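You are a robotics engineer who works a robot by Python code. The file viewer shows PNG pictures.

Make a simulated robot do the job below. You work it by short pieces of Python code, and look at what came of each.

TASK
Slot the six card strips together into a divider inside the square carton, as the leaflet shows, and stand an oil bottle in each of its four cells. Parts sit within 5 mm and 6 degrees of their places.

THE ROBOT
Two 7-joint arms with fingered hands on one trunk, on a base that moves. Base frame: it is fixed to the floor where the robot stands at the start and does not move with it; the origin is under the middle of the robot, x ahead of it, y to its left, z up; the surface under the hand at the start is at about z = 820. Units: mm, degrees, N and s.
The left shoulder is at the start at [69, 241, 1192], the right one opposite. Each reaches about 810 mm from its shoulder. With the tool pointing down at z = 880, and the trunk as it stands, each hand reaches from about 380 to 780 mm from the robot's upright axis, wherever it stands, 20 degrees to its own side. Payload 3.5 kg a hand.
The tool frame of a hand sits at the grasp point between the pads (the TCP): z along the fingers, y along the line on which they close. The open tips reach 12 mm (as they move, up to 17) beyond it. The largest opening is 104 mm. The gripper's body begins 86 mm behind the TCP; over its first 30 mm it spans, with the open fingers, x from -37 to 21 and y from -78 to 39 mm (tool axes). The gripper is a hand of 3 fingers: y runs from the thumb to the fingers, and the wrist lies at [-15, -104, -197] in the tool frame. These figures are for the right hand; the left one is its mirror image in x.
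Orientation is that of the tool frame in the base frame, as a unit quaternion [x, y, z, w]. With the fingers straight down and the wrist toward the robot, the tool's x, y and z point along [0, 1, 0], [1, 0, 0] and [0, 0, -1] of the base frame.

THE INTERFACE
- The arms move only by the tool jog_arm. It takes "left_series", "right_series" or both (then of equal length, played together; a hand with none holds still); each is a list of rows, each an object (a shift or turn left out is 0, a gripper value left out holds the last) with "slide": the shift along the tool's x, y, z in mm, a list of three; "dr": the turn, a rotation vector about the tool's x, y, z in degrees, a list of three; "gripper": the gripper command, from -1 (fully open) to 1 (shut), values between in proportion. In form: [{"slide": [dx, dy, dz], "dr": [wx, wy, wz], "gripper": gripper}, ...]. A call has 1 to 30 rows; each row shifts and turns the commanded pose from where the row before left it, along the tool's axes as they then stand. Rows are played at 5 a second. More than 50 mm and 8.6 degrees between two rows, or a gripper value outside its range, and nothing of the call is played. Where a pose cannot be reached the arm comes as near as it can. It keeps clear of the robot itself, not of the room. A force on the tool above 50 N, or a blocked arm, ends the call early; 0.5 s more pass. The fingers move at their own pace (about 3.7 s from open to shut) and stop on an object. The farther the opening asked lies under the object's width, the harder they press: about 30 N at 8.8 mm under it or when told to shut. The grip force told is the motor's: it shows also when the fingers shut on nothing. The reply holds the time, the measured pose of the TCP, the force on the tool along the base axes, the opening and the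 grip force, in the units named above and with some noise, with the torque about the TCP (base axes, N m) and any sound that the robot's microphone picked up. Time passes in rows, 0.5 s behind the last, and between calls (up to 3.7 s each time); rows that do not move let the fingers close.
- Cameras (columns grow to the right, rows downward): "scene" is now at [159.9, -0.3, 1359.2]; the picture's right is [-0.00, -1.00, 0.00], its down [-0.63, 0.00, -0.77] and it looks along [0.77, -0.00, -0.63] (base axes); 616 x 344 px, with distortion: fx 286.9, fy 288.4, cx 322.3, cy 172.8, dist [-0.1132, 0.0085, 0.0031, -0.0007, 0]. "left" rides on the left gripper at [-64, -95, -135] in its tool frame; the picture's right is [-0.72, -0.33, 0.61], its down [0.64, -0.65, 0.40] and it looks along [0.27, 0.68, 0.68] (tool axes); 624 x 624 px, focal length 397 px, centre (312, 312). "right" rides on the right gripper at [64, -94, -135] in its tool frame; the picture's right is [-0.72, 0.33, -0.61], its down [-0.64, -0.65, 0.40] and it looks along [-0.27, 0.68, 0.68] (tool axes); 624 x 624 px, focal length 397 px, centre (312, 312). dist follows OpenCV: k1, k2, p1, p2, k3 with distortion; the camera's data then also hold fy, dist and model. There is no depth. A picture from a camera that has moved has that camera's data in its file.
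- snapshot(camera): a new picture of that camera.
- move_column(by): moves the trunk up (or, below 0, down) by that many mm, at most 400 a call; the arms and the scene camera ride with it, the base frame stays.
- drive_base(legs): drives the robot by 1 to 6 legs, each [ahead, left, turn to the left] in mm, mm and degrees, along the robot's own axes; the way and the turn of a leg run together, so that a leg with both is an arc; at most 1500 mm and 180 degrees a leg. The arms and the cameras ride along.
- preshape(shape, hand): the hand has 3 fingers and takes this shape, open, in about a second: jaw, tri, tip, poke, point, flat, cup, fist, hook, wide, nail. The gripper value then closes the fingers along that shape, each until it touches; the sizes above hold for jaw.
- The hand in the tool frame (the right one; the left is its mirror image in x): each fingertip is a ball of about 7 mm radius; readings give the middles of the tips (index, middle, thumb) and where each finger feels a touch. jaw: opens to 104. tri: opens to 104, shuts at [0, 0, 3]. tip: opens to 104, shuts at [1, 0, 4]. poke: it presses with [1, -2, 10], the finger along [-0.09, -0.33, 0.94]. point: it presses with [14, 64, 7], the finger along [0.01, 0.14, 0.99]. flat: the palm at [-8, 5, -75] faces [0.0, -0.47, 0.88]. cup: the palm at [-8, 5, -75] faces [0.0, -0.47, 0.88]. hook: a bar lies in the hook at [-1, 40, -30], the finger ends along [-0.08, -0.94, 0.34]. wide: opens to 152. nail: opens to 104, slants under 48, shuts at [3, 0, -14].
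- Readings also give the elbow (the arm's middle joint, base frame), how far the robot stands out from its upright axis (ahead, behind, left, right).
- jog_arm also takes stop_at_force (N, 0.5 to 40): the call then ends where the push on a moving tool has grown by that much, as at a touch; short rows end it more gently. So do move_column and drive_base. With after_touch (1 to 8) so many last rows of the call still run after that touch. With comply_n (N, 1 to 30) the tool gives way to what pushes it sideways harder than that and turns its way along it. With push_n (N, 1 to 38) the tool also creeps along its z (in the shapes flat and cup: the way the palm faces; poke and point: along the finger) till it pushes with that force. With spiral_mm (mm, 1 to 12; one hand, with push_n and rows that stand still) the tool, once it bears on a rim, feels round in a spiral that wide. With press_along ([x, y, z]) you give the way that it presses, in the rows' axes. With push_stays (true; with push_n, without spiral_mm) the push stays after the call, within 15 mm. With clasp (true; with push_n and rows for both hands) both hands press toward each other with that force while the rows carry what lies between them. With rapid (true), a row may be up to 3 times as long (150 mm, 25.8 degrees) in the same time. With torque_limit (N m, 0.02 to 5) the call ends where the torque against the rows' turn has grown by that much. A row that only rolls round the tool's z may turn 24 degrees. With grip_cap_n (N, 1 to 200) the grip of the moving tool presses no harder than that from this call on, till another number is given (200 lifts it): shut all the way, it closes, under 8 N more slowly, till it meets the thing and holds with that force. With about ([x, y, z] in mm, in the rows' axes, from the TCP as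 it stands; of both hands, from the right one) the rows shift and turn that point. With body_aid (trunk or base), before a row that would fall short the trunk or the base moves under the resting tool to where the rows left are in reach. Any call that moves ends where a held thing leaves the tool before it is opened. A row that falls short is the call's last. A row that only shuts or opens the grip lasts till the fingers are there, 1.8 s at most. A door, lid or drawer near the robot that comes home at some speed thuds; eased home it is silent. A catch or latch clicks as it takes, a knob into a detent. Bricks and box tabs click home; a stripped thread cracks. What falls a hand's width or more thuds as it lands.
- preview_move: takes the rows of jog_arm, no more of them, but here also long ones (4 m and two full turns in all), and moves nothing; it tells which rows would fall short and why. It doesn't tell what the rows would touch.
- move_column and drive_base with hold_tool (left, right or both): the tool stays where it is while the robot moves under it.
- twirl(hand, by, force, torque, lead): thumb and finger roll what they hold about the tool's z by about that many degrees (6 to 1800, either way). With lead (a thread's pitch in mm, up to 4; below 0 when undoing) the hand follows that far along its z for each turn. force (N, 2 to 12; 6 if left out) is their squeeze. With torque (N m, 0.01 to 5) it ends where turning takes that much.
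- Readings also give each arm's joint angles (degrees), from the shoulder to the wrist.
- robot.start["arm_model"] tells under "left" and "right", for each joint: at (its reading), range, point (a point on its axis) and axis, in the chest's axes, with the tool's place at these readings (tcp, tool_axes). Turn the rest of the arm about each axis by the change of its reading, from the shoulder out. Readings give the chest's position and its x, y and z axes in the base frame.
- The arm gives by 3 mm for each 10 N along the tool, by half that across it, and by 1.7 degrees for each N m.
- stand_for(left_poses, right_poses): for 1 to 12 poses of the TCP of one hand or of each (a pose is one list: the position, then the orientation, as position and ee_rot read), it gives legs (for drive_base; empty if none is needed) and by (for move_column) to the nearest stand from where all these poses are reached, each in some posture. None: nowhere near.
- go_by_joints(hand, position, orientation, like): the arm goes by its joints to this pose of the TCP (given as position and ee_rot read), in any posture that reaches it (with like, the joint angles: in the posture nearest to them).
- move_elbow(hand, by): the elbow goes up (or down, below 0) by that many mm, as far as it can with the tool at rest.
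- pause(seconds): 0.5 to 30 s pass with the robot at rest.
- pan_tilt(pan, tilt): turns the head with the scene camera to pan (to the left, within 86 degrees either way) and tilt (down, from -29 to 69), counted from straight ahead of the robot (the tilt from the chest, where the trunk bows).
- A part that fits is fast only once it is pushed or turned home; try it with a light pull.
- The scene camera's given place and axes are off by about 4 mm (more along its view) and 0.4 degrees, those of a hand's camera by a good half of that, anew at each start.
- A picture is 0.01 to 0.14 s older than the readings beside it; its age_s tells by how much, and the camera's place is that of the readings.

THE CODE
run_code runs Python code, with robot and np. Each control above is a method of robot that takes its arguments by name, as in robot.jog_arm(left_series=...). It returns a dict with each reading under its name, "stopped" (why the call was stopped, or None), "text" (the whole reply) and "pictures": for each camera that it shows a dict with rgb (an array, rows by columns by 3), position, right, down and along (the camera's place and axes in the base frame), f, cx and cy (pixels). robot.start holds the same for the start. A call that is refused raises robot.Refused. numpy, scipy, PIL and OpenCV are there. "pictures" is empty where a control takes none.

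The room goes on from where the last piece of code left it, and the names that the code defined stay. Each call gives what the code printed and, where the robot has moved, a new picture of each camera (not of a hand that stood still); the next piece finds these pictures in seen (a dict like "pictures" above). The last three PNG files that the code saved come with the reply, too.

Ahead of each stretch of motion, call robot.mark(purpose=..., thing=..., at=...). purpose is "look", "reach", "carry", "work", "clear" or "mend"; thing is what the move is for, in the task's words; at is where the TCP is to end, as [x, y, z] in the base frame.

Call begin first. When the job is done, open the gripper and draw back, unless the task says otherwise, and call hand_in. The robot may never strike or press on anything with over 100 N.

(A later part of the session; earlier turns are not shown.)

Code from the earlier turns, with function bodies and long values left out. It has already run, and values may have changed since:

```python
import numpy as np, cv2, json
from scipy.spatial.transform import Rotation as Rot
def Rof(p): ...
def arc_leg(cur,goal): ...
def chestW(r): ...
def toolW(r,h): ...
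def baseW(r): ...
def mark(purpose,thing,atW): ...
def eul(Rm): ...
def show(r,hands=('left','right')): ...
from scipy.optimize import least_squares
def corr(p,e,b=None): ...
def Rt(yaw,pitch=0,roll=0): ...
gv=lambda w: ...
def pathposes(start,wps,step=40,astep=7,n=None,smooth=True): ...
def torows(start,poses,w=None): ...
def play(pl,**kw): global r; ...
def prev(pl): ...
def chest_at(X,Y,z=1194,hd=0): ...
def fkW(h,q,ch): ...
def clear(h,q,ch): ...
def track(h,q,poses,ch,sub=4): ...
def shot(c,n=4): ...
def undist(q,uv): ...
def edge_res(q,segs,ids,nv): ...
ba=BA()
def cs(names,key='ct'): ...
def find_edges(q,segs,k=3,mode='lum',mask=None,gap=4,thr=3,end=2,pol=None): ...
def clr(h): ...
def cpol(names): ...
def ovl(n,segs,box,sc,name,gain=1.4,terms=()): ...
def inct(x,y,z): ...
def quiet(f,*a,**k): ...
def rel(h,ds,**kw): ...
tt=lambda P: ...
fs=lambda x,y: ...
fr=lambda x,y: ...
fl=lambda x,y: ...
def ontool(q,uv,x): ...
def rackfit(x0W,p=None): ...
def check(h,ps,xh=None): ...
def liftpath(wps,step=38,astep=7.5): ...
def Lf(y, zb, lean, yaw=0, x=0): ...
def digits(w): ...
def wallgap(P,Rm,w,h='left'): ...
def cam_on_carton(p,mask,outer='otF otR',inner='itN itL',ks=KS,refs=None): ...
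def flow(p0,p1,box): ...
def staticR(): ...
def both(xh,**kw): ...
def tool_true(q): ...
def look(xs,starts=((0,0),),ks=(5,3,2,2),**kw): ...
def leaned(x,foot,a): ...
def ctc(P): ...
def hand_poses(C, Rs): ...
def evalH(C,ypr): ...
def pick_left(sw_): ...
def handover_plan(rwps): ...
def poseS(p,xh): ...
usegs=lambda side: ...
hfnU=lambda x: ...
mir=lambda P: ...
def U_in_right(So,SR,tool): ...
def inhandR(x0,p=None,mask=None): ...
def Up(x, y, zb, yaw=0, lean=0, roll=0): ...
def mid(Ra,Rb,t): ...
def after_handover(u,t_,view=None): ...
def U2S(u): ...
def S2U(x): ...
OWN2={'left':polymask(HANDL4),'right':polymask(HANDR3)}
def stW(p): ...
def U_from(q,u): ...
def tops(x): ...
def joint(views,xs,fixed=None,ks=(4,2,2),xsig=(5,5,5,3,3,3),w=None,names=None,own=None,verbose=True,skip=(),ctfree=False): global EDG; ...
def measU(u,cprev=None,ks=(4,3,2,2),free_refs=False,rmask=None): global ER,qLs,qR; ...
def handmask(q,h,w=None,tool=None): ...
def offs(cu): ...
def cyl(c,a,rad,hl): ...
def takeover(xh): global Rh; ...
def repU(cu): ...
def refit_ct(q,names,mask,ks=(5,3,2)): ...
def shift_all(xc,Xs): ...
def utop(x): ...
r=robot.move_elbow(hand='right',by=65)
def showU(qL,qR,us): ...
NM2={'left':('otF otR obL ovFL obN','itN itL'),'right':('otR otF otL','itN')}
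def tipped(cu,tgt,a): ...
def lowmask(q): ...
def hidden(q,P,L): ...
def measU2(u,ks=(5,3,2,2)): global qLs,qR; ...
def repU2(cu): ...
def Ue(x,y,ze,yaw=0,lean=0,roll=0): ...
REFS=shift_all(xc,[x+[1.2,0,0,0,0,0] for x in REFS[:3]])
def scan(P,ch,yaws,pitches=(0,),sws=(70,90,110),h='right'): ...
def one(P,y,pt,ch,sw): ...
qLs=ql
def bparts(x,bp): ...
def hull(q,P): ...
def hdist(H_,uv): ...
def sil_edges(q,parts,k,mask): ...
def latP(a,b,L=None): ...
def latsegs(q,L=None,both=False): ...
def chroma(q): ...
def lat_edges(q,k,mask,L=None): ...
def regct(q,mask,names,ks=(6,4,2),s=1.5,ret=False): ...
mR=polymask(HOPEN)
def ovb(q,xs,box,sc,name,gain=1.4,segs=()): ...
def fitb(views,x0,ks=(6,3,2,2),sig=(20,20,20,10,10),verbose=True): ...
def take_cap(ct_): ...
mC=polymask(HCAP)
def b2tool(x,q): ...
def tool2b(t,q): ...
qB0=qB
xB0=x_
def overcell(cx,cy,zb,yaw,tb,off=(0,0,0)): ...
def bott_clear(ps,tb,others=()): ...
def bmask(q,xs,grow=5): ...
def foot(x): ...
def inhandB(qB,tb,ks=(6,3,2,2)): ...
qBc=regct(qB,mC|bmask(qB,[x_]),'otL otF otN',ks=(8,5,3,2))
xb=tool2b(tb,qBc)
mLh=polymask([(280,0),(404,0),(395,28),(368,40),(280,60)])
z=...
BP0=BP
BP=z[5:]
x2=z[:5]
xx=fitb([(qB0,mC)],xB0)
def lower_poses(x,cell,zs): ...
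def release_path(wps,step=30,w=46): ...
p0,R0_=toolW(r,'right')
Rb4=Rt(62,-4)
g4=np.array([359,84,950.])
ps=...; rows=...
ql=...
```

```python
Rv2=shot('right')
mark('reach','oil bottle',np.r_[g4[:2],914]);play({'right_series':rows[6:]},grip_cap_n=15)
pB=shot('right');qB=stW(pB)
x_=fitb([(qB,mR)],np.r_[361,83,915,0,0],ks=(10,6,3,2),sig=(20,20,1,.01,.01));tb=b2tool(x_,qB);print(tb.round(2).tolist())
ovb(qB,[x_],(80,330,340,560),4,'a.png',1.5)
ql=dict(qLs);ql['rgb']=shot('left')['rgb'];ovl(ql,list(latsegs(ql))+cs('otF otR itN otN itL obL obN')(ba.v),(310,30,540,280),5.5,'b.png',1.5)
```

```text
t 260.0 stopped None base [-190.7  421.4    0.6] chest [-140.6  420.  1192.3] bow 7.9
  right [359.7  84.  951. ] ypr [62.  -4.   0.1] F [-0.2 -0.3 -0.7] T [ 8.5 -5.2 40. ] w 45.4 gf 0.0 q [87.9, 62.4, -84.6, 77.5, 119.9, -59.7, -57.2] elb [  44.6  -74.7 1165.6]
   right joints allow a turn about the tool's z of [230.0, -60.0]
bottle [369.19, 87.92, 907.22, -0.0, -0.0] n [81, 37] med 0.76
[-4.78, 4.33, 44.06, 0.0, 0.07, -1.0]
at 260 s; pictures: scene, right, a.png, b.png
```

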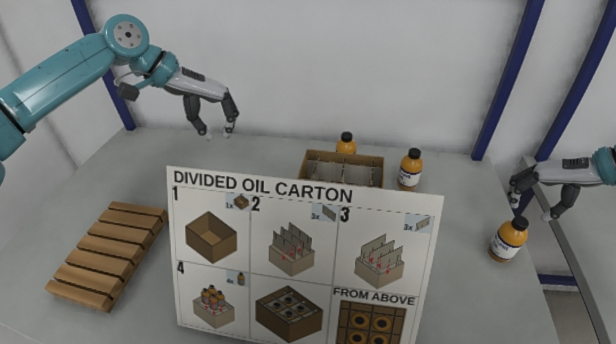

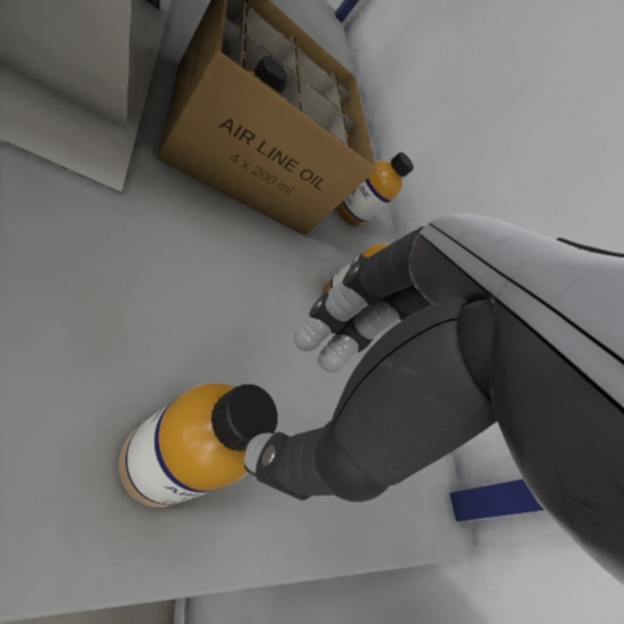

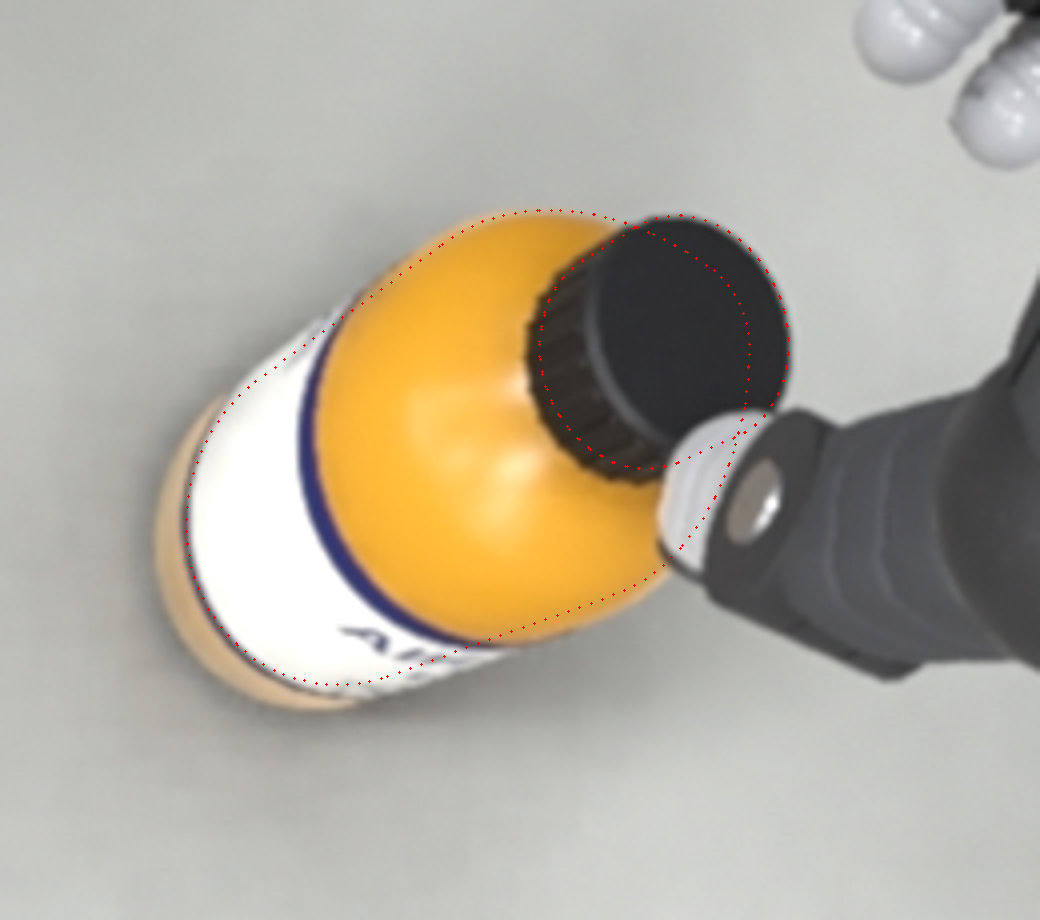

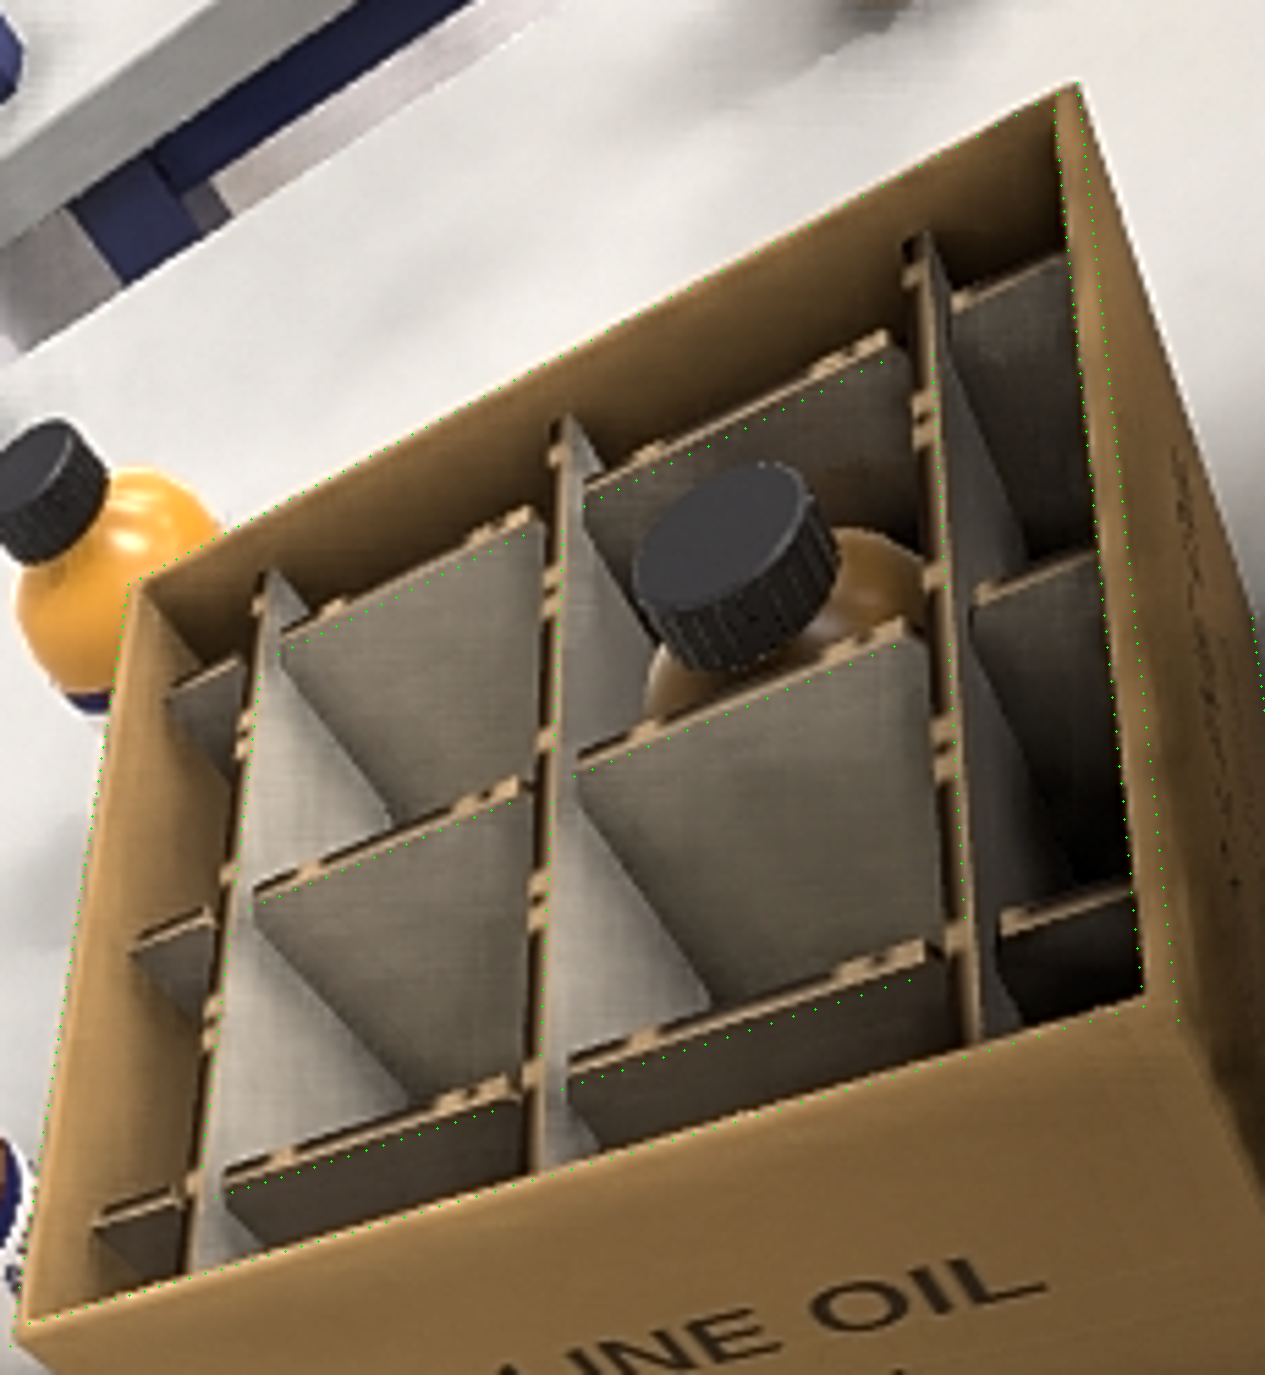

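```python
def cap_pre(qB,xy):
    global BP
    keep=BP;BP=BP0;x=np.r_[xy,915,0,0];x0=x.copy()
    for k in(12,6,3):
        uv=sil_edges(dict(qB,rgb=np.minimum(qB['rgb'][...,[0,0,0]],80)),bparts(x,BP),k,mR)[1]
        x[:3]=least_squares(lambda y:np.r_[hdist(hull(qB,bparts(np.r_[y,0,0],BP)[1]),uv),5*(y[2]-915)],x[:3],loss='soft_l1',f_scale=.5).x
    x=fitb([(qB,mR)],x,ks=(3,2,2),sig=(20,20,2,.01,.01));ovb(qB,[x],(80,330,340,560),3,'a.png',1.5);BP=keep
    t=b2tool(x,qB);print('cap in tool',t.round(2).tolist());return t
tb=cap_pre(qB,[361,83])
xc=refit_ct(ql,NM2['left'],OWN2['left'],ks=(4,2,2));REFS=shift_all(xc,REFS);LAT=np.array([.2,-1,0,.4,-9.4])
```

```text
bottle [363.48, 83.86, 915.2, -0.0, 0.0] n [118, 62] med 0.24
cap in tool [-1.61, -1.36, 35.68, 0.0, 0.07, -1.0]
carton [424.15, 460.82, -1.34] n 175 med 0.11
at 260 s; pictures: a.png
```

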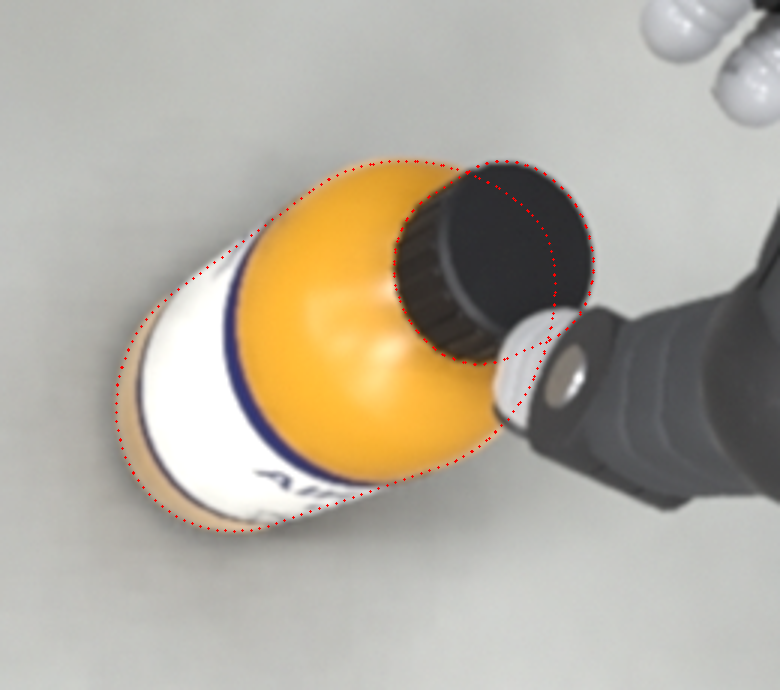

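```python
CG=np.array([-1.5,.8,-2.2])
take_cap(tb[:3])
pB=shot('right');qB=stW(pB);tbz=-4.5;x_,tb=inhandB(qB,np.array([-1.5,-1.5,-4.5,0,.07,-1]),ks=(3,2,2));print(tb.round(3).tolist());ovb(qB,[x_],(100,330,360,530),3.5,'a.png',1.5)
p0,R0_=toolW(r,'right');ps=[(p0+[0,0,z],R0_) for z in(3,10,24,46,74,102,128,146,154)]
q=track('right',r['right_joint angles'],ps,chestW(r))[-1];b0=baseW(r)
for t in np.linspace(0,1,8):
    ch=chest_at(b0[0]+t*(-210-b0[0]),b0[1]+t*(432-b0[1]),1192,b0[2]+t*(35-b0[2]))
    P,Q,_,_=fkW('right',q,ch);print(round(t,2),P.round(0),eul(Q).round(0),min(clear('right',q,ch).values()),fkW('left',r['left_joint angles'],ch)[0].round(0),min(clear('left',r['left_joint angles'],ch).values()))
print(arc_leg(b0,[-210,432,35]))
```

```text
t 262.0 stopped None base [-190.7  421.4    0.6] chest [-140.6  420.  1192.3] bow 7.9
  right [362.8  84.9 913.6] ypr [62.  -3.9  0.2] F [-0.1  0.6 -1.1] T [  6.6 -27.5  20. ] w 45.4 gf 0.0 q [83.0, 61.0, -84.3, 75.5, 120.2, -56.3, -60.7] elb [  48.   -68.2 1147.6]
   right joints allow a turn about the tool's z of [230.0, -60.0]
t 264.2 stopped None base [-190.7  421.4    0.6] chest [-140.6  420.  1192.3] bow 7.9
  right [362.8  84.8 913.6] ypr [62.  -3.9  0.2] F [0.4 0.2 0.4] T [-5.2 -8.5 20. ] w 20.7 gf 10.6 q [83.0, 61.0, -84.3, 75.4, 120.2, -56.3, -60.7] elb [  48.   -68.2 1147.6]
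   left_mean force [-0.05, 0.1, 0.1]
   right_mean force [-0.06, 0.03, 0.23]
   right_touch [[5.7, 13.8, 4.2], [-7.7, 11.5, 4.5], [1.5, -14.7, 3.7]]
   right joints allow a turn about the tool's z of [230.0, -60.0]
  tips [[6.7, 17.7, 4.1], [-10.7, 16.6, 4.0], [-0.6, -20.7, 3.5]]
bottle [361.5, 82.95, 917.55, 0.16, -0.0] n [127, 26] med 0.33
[0.134, -1.56, -4.498, 0.001, 0.064, -0.998]
0.0 [ 363.   89. 1067.] [62. -4.  0.] 212 [ 397.  709. 1034.] 91
0.14 [ 387.  139. 1067.] [67. -4.  0.] 184 [ 367.  760. 1034.] 84
0.29 [ 406.  192. 1067.] [72. -4.  0.] 164 [ 333.  808. 1034.] 84
0.43 [ 421.  246. 1067.] [77. -4.  0.] 154 [ 296.  854. 1034.] 102
0.57 [ 431.  301. 1067.] [82. -4.  0.] 154 [ 255.  896. 1034.] 135
0.71 [ 437.  357. 1067.] [87. -4.  0.] 156 [ 210.  935. 1034.] 177
0.86 [ 438.  414. 1067.] [92. -4.  0.] 156 [ 162.  970. 1034.] 223
1.0 [ 434.  471. 1067.] [97. -4.  0.] 130 [ 112. 1001. 1034.] 270
[-15.391525480052424, 16.255681650939394, 34.4]
at 264 s; pictures: scene, right, a.png
```

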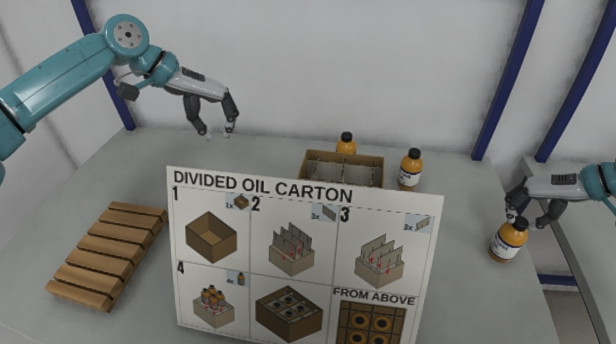

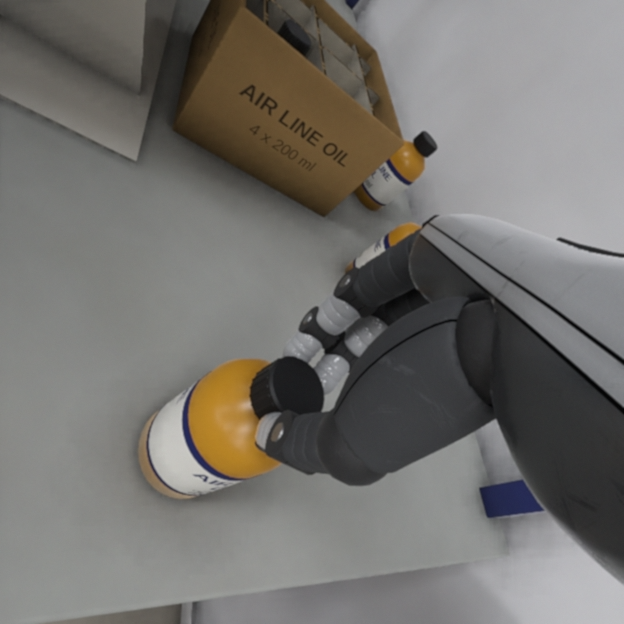

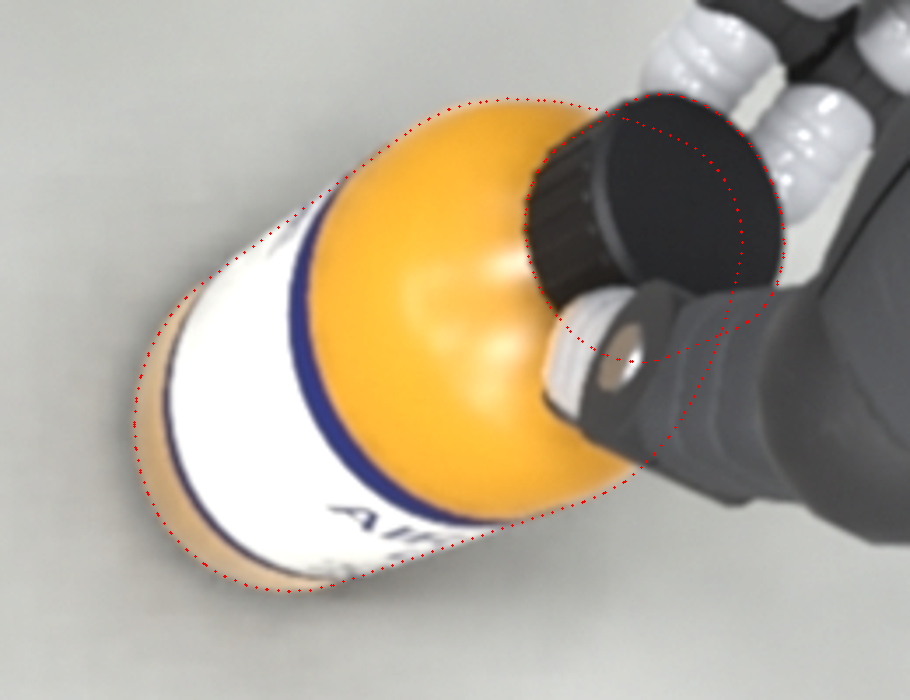

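```python
mark('carry','oil bottle',inct(-32.5,32.5,-7))
ps=[(p0+[-21*t,42*t,z],R0_) for z,t in((3,0),(10,0),(24,0),(46,.05),(74,.15),(102,.32),(128,.55),(146,.8),(152,1))]
play({'right_series':torows((p0,R0_),ps)})
pB=shot('right');qB=stW(pB);x_,tb=inhandB(qB,tb,ks=(3,2,2));print(tb.round(3).tolist(),foot(x_));ovb(qB,[x_],(100,330,360,530),3.5,'a.png',1.5)
```

```text
t 266.3 stopped None base [-190.7  421.4    0.6] chest [-141.5  419.8 1191.6] bow 8.0
  right [ 340.2  127.6 1065.5] ypr [62.  -3.7  0. ] F [ 0.7 -0.3 -1.5] T [  1.3 -36.  -20. ] w 21.3 gf 15.5 q [102.2, 63.7, -83.5, 88.8, 116.5, -67.5, -39.1] elb [  41.4  -78.3 1203.2]
   right_touch [[5.0, 14.2, 2.9], [-8.0, 10.9, 3.1], [1.0, -16.1, 2.4]]
   right joints allow a turn about the tool's z of [220.0, -80.0]
bottle [340.36, 125.6, 1069.77, 0.48, -0.78] n [122, 32] med 0.43
[0.537, -1.521, -4.495, 0.01, 0.052, -0.999] [341.9 126.5 956.9]
at 266 s; pictures: scene, right, a.png
```

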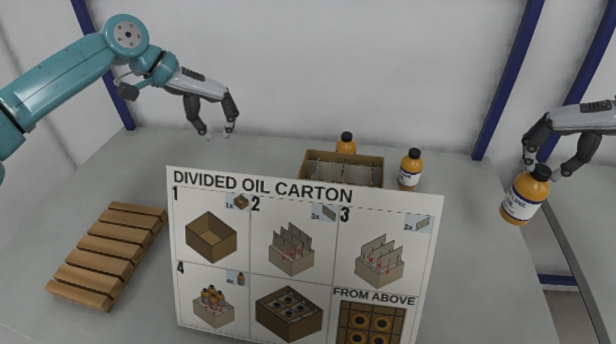

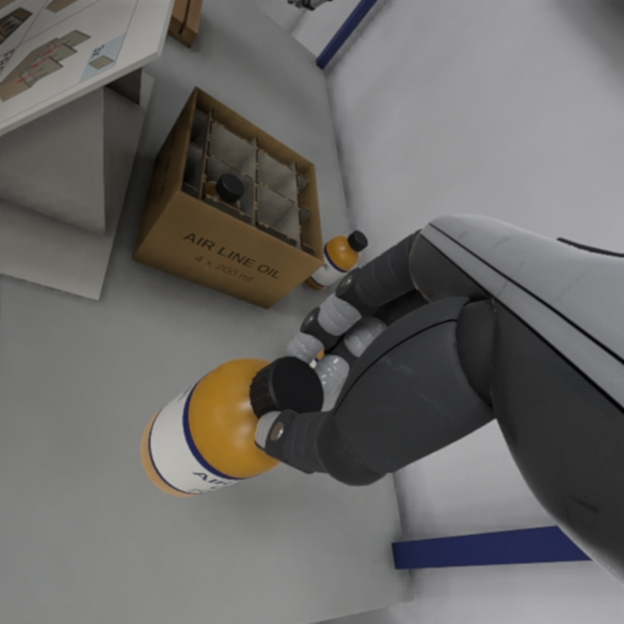

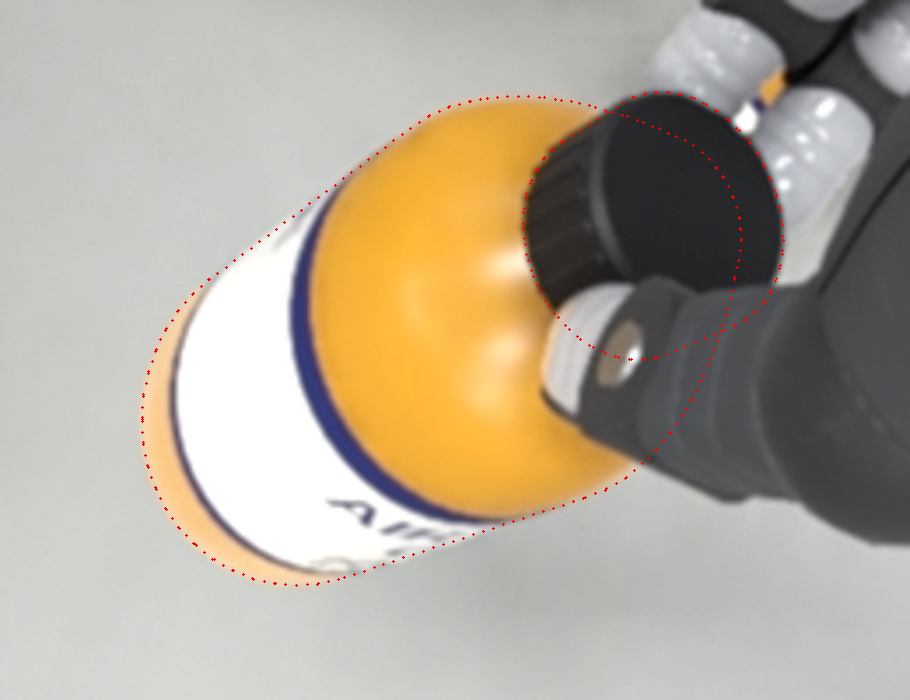

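```python
r=robot.drive_base(legs=[[float(v) for v in arc_leg(baseW(r),[-210,432,35])]]);show(r,['right','left']);clr('right')
pB=shot('right');qB=stW(pB);x_,tb=inhandB(qB,tb,ks=(3,2,2));print(tb.round(3).tolist(),ctc(foot(x_)))
ovb(qB,[x_],(0,260,400,624),3,'a.png',1.5,list(latsegs(qB))+cs('otL otF otN otR')(ba.v))
```

```text
t 268.7 stopped None base [-212.6  429.2   34.7] chest [-169.4  460.  1193. ] bow 8.0
  right [ 393.   487.7 1064.4] ypr [96.5 -3.9  0.1] F [ 0.2 -1.  -1.7] T [-22.3   2.   10. ] w 21.4 gf 15.1 q [102.1, 63.7, -83.5, 88.7, 116.6, -67.5, -39.2] elb [ 261.4  150.5 1202.6]
  left [ 116.   999.4 1035.1] ypr [-23.3  -0.3  -0.1] F [-0.5 -0.5  0.6] T [-17.   10.5 -20. ] w 15.2 gf 0.0 q [97.1, 50.6, -80.2, 72.9, 109.3, -68.8, -38.6] elb [-237.2  967.  1189. ]
   right_touch [[5.5, 13.7, 3.3], [-7.8, 11.2, 3.0], [1.3, -16.0, 2.2]]
right swivel 83.7 {'upper': 141, 'fore': 137, 'wrist': 204, 'hand': 124, 'cam': 132, 'fing': 114}
bottle [392.8, 485.93, 1067.99, 0.56, -0.33] n [132, 31] med 0.27
[0.55, -1.424, -4.495, 0.008, 0.056, -0.998] [-31.3  25.5  30.4]
at 269 s; pictures: scene, right, left, a.png
```

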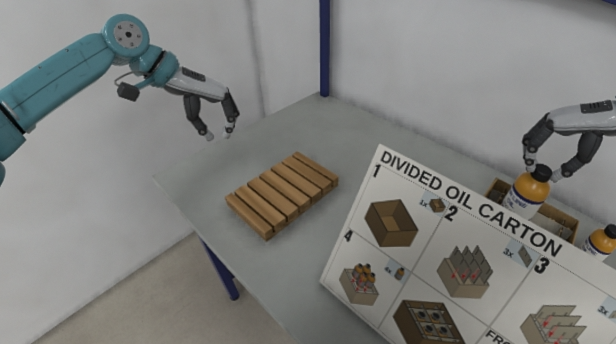

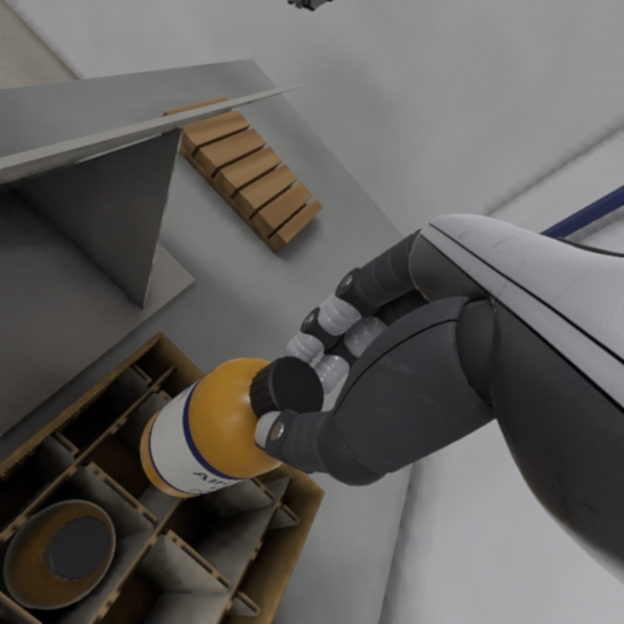

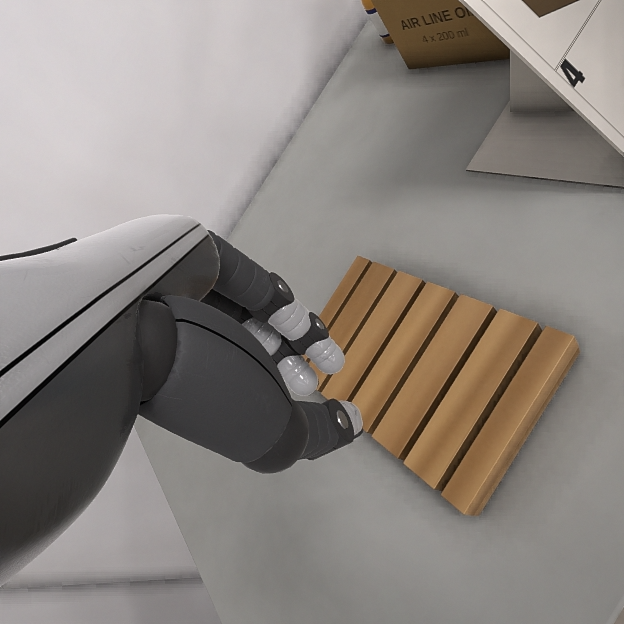

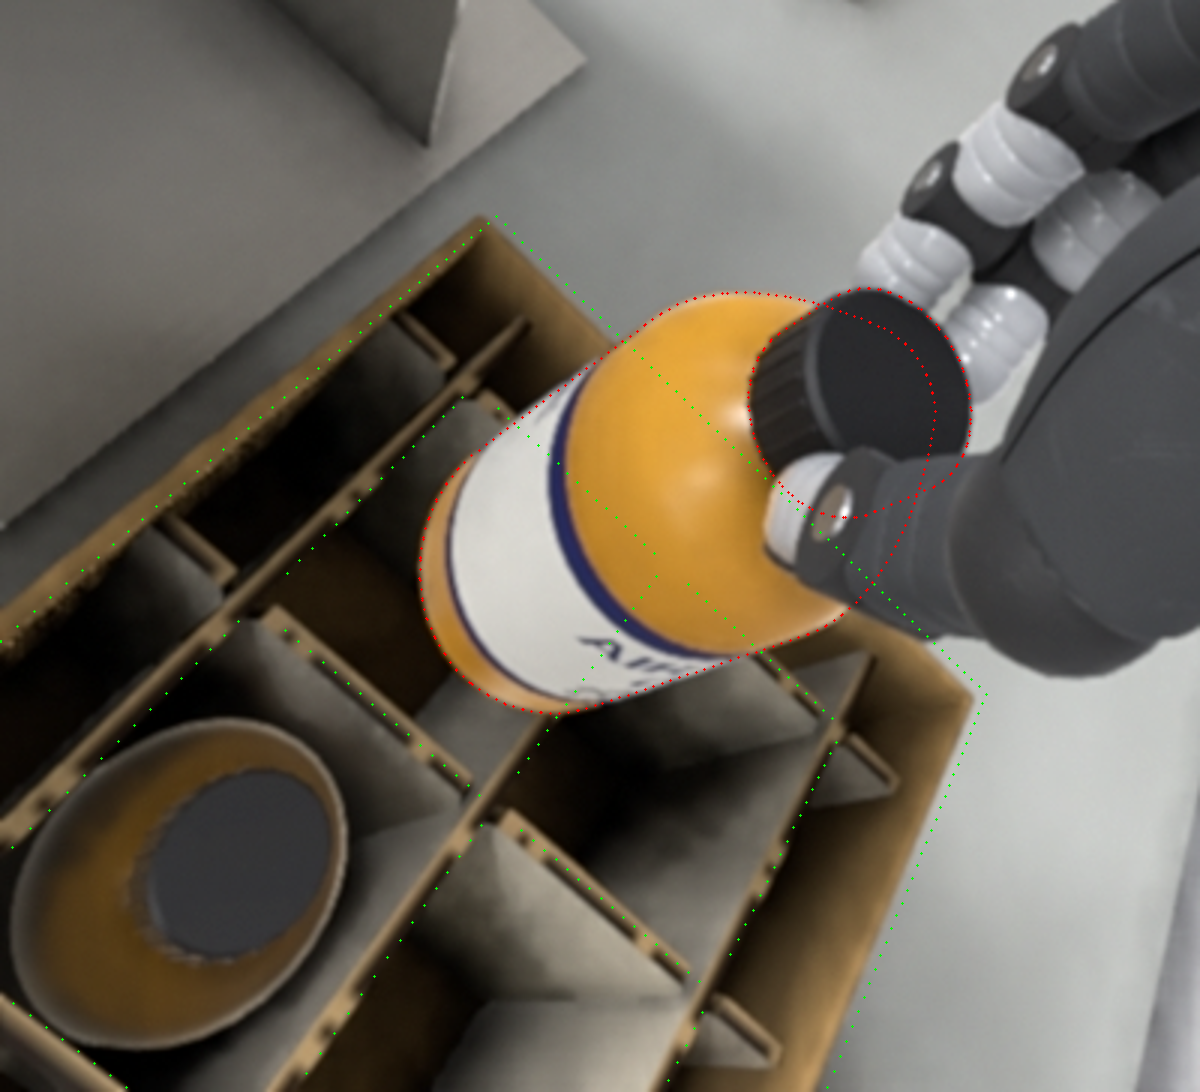

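```python
def latsegs2(L=None):
    S=[];N=[]
    for v in(-65,0,65):
        for a,b in((-59,-6),(6,59),(-86,-71),(71,86)):
            for s_ in(-1,1):
                S.append([latP(v+2*s_,a,L),latP(v+2*s_,b,L)]);N.append(np.array([s_,0,0.]))
                S.append([latP(a,v+2*s_,L),latP(b,v+2*s_,L)]);N.append(np.array([0,s_,0.]))
    return np.array(S),N
def regct2(q,mask,names='otL otF otN',ks=(7,4,2,2),s=1.5):
    global LAT
    z=np.r_[np.zeros(6),LAT[:4]];z0=z.copy();sig=np.r_[np.array([2,2,2,.15,.15,.15])*s,.7,.7,.4,.4];C=cs(names)(ba.v);Lz=lambda z:np.r_[z[6:],-9.4]
    for k in ks:
        qq=corr(q,z[:6]);S,N=latsegs2(Lz(z));ids,uv=find_edges(qq,S,k=k,mode='sat',mask=mask,pol=N,gap=4,thr=3);n1=undist(qq,uv)
        i2,uv2=find_edges(qq,C,k=k,mode='sat',mask=mask,pol=cpol(names),gap=5);n2=undist(qq,uv2)
        o=least_squares(lambda z:np.r_[.6*edge_res(corr(q,z[:6]),latsegs2(Lz(z))[0],ids,n1),.6*edge_res(corr(q,z[:6]),C,i2,n2),(z-z0)/sig],z,loss='soft_l1',f_scale=.6,x_scale=sig);z=o.x
    LAT=Lz(z);print('view',z[:6].round(2).tolist(),'lattice',LAT.round(2).tolist(),'n',len(ids),len(i2),'med',np.median(np.abs(o.fun)).round(2));return corr(q,z[:6])
def measB(cell,prevq=None,names='otL otF otN'):
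    global pB,qB,qBc,tb,xb
    pB=shot('right');qB=stW(pB)
    if prevq is not None:
        P0_,R0=prevq['tool'];P1_,R1=pB['tool'];dR=R1@R0.T;qB=dict(pB);qB['position']=P1_+dR@(prevq['position']-P0_);qB['right'],qB['down'],qB['along']=(dR@Rof(prevq)).T
    x_,tb=inhandB(qB,tb,ks=(3,2,2));qBc=regct2(qB,mC|bmask(qB,[x_]),names);xb=tool2b(tb,qBc)
    print('top',ctc(xb[:3]),'foot',ctc(foot(xb)),'cell',ctc(latP(*cell)),'true-reported',tool_true(qBc)[0]-pB['tool'][0])
    ovb(qBc,[xb],(0,260,400,624),3,'a.png',1.5,list(latsegs2()[0])+cs('otL otF otN otR')(ba.v))
measB((-32.5,32.5))
```

```text
bottle [392.79, 485.9, 1068.0, 0.57, -0.34] n [132, 31] med 0.26
view [2.74, 2.36, 3.01, 0.24, 0.04, -0.05] lattice [-0.75, -0.14, 0.49, 0.08, -9.4] n 275 78 med 0.21
top [-28.3  27.  142.4] foot [-27.7  28.5  29.5] cell [-33.5  32.3  -9.4] true-reported [ 3.8  2.6 -1.7]
at 269 s; pictures: a.png
```

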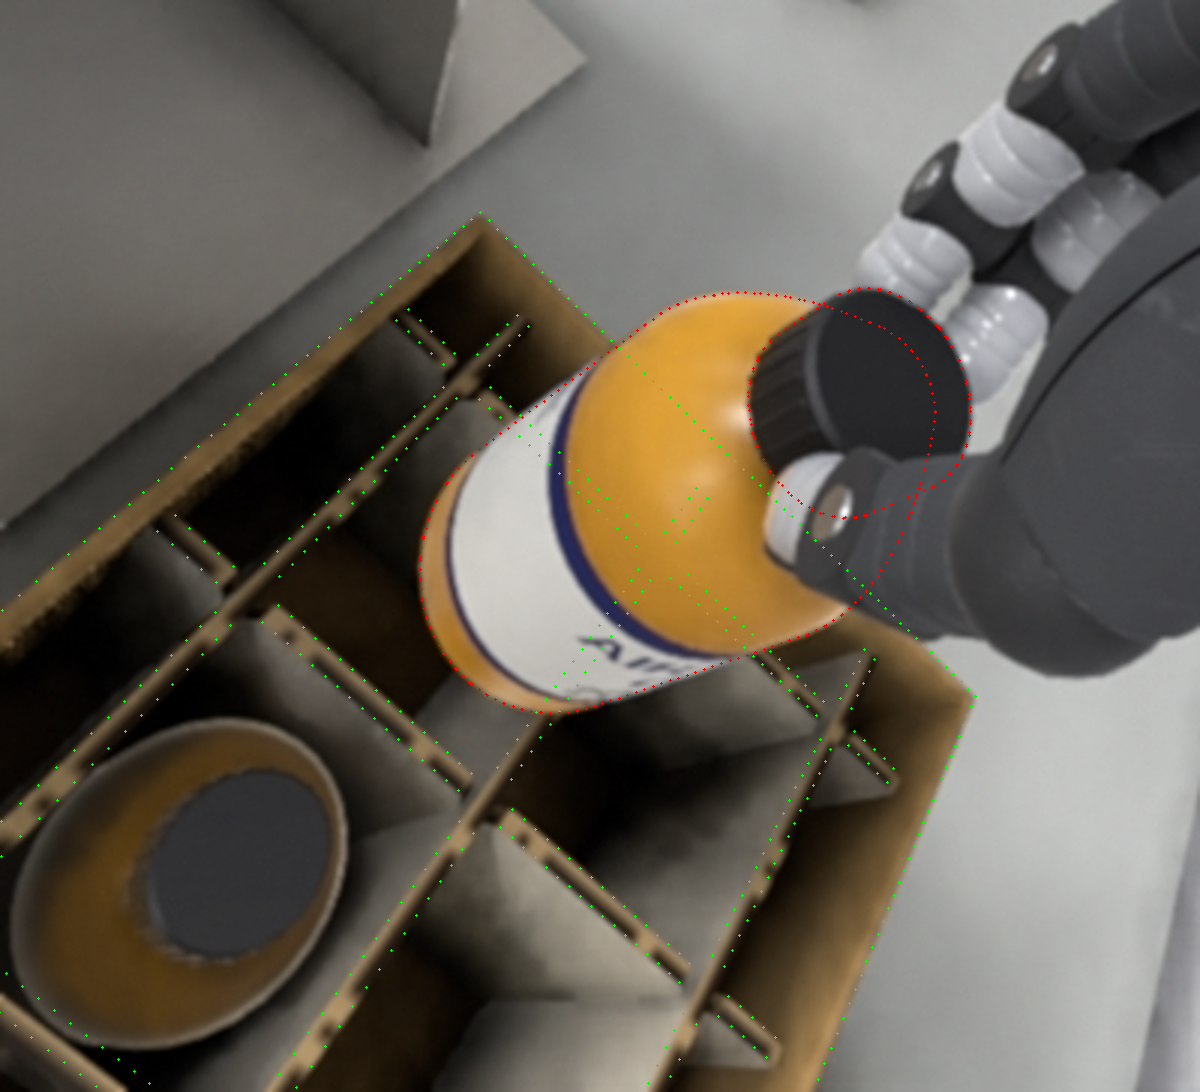

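```python
cell=(-32.5,32.5)
ps=lower_poses(xb,cell,(12,-3));check('right',ps)
play({'right_series':torows(toolW(r,'right'),ps)});measB(cell,qBc)
ps=lower_poses(xb,cell,(-6,-14,-35,-60,-85,-108,-119));check('right',ps)
```

```text
leaflet clearance [107, 103] joint margin [48, 48] end swivel 86
t 269.5 stopped None base [-212.6  429.2   34.7] chest [-169.2  459.9 1192.9] bow 8.0
  right [ 387.4  494.3 1032.9] ypr [96.4 -3.   0.6] F [ 0.4 -0.1 -1.6] T [  6.6 -27.5 -10. ] w 21.4 gf 15.4 q [98.5, 63.5, -84.3, 90.5, 114.7, -64.0, -39.0] elb [ 261.   149.8 1194.4]
   right_touch [[5.1, 14.6, 2.8], [-7.5, 10.9, 3.1], [1.0, -16.4, 2.8]]
   right joints allow a turn about the tool's z of [220.0, -120.0]
bottle [390.85, 495.13, 1035.56, -0.18, -0.18] n [135, 32] med 0.25
view [-0.26, 1.15, -0.31, 0.07, -0.03, -0.13] lattice [-0.6, 0.1, 0.48, 0.04, -9.4] n 269 83 med 0.19
top [-33.6  32.7 110.4] foot [-33.2  32.4  -2.5] cell [-33.4  32.6  -9.4] true-reported [ 4.3  1.7 -2.2]
leaflet clearance [102, 96, 82, 68, 60, 57, 58] joint margin [48, 49, 49, 49, 49, 49, 49] end swivel 93
at 270 s; pictures: scene, right, a.png
```

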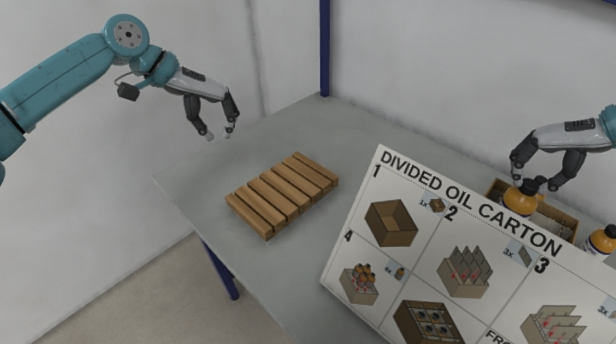

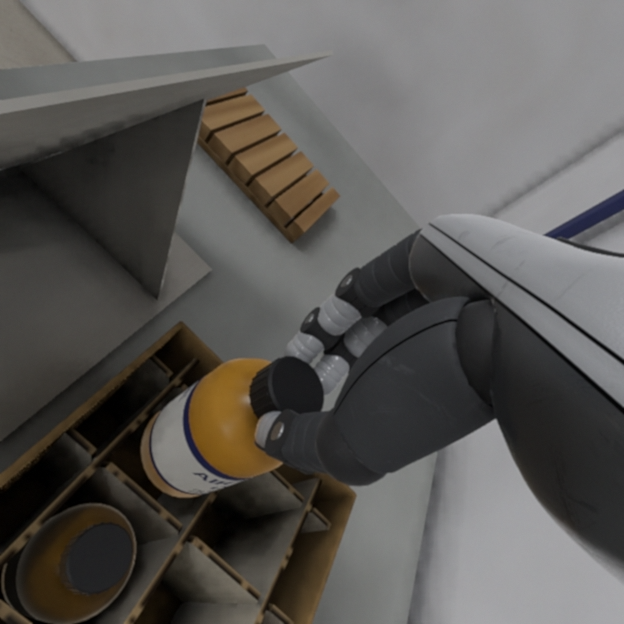

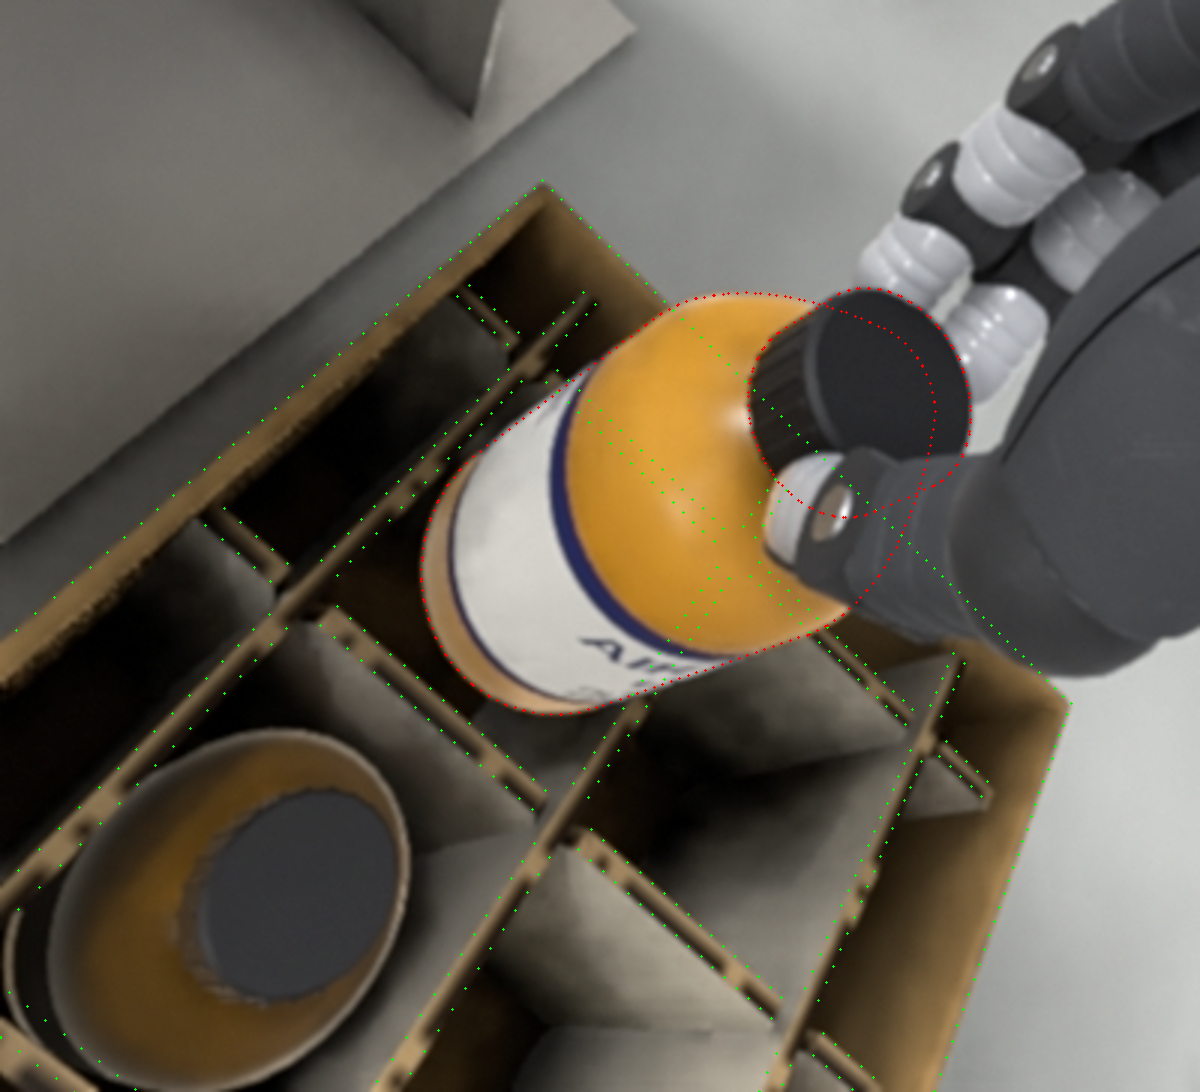

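```python
ps=lower_poses(xb,cell,(-8,-16,-35,-60,-85,-108,-118.5))
play({'right_series':torows(toolW(r,'right'),ps)},stop_at_force=2);clr('right');print(ps[-1][0],r['right_fingertips'])
p0,R0_=toolW(r,'right');Rb2=Rt(50,-4);g2=np.array([559,283,950.])
ps,rows=release_path([(p0+[25,-18,60],mid(R0_,Rb2,.08)),(np.array([490,385,985.]),mid(R0_,Rb2,.55)),(g2+[-10,14,22],mid(R0_,Rb2,.95)),(g2,Rb2)],step=34)
check('right',ps);prev({'right_series':rows})
```

```text
t 275.2 stopped stopped in row 7 (right hand): the force on the tool changed by as much as was asked; the commanded pose now lies on the row's line, as far along as the tool got base [-212.6  429.2   34.7] chest [-169.6  459.8 1193.4] bow 7.9
  right [388.8 495.3 918. ] ypr [96.5 -3.4  0.8] F [-1.4 -0.6 -0.3] T [-31.4 -51.1  10. ] w 21.3 gf 15.7 q [84.9, 62.3, -87.2, 88.1, 114.2, -50.7, -48.3] elb [ 261.4  152.9 1152.8]
   right_touch [[4.3, 14.2, 2.9], [-7.7, 11.2, 4.2], [0.9, -15.0, 3.5]]
   right joints allow a turn about the tool's z of [200.0, -130.0]
   stopped in row 7 (right hand) the force on the tool changed by as much as was asked; the commanded pose now lies on the row's line, as far along as the tool got
right swivel 92.5 {'upper': 112, 'fore': 64, 'wrist': 115, 'hand': 110, 'cam': 60, 'fing': 134}
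[387.7 494.1 916.9] [[6.3, 18.2, 4.1], [-10.6, 14.7, 4.1], [0.8, -20.2, 2.9]]
leaflet clearance [59, 59, 59, 59, 59, 63, 73, 89, 100, 110, 120, 130, 141, 153, 165, 162] joint margin [49, 49, 49, 49, 49, 49, 49, 49, 49, 50, 51, 51, 52, 52, 51, 50] end swivel 94
every row is in reach
right fingertips at the last pose, as now bent (base frame): [[1434.0, -203.0, 946.0], [1429.0, -220.0, 946.0], [1396.0, -202.0, 944.0]]
at 275 s; pictures: scene, right
```

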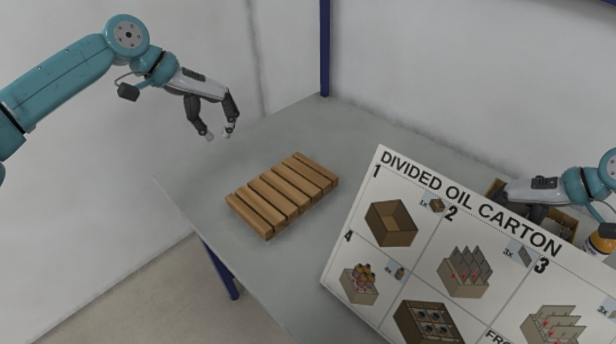

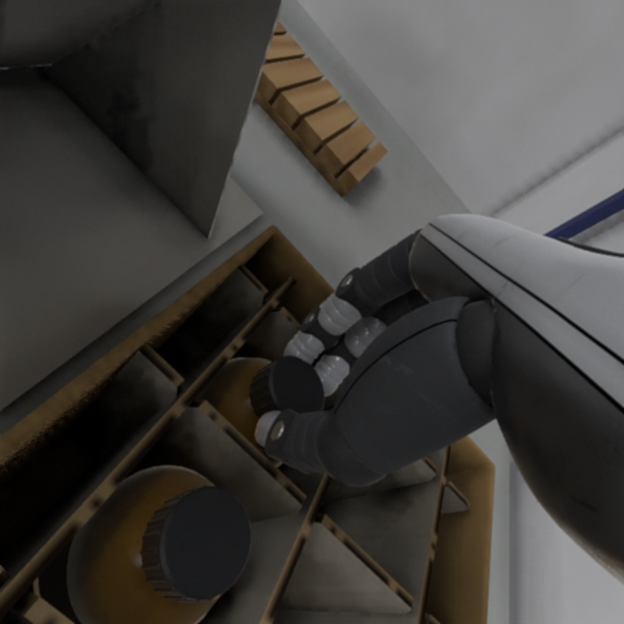

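```python
mark('clear','oil bottle',ps[5][0]);ok=play({'right_series':rows[:6]});Rv3=shot('right');ovl(stW(Rv3),[],(0,200,500,624),2.4,'b.png',1.8)
if ok:
    mark('reach','oil bottle',np.r_[g2[:2],914]);play({'right_series':rows[6:]})
    pB=shot('right');qB=stW(pB);tb=cap_pre(qB,[560,283])
```

```text
t 277.6 stopped None base [-212.6  429.2   34.7] chest [-169.6  459.8 1193.4] bow 7.9
  right [389.  492.6 954.3] ypr [96.3 -3.5  0.7] F [ 0.2  0.1 -0.3] T [-11.8  19.    0. ] w 31.6 gf 0.1 q [88.3, 63.6, -85.2, 89.9, 113.7, -55.1, -45.0] elb [ 258.8  147.  1165.7]
   right joints allow a turn about the tool's z of [200.0, -130.0]
t 280.1 stopped None base [-212.6  429.2   34.7] chest [-170.7  459.5 1194.9] bow 7.8
  right [557.4 281.  948.5] ypr [49.8 -3.9 -0.2] F [ 0.2 -0.4 -0.5] T [  3.3 -13.8 -10. ] w 44.5 gf 0.1 q [84.0, 75.2, -82.4, 64.5, 112.1, -47.7, -36.3] elb [ 230.    92.3 1170.7]
   right joints allow a turn about the tool's z of [150.0, -30.0]
bottle [560.24, 283.14, 915.61, -0.0, -0.0] n [115, 66] med 0.25
cap in tool [0.82, 0.71, 33.31, -0.0, 0.07, -1.0]
at 280 s; pictures: scene, right, b.png, a.png
```

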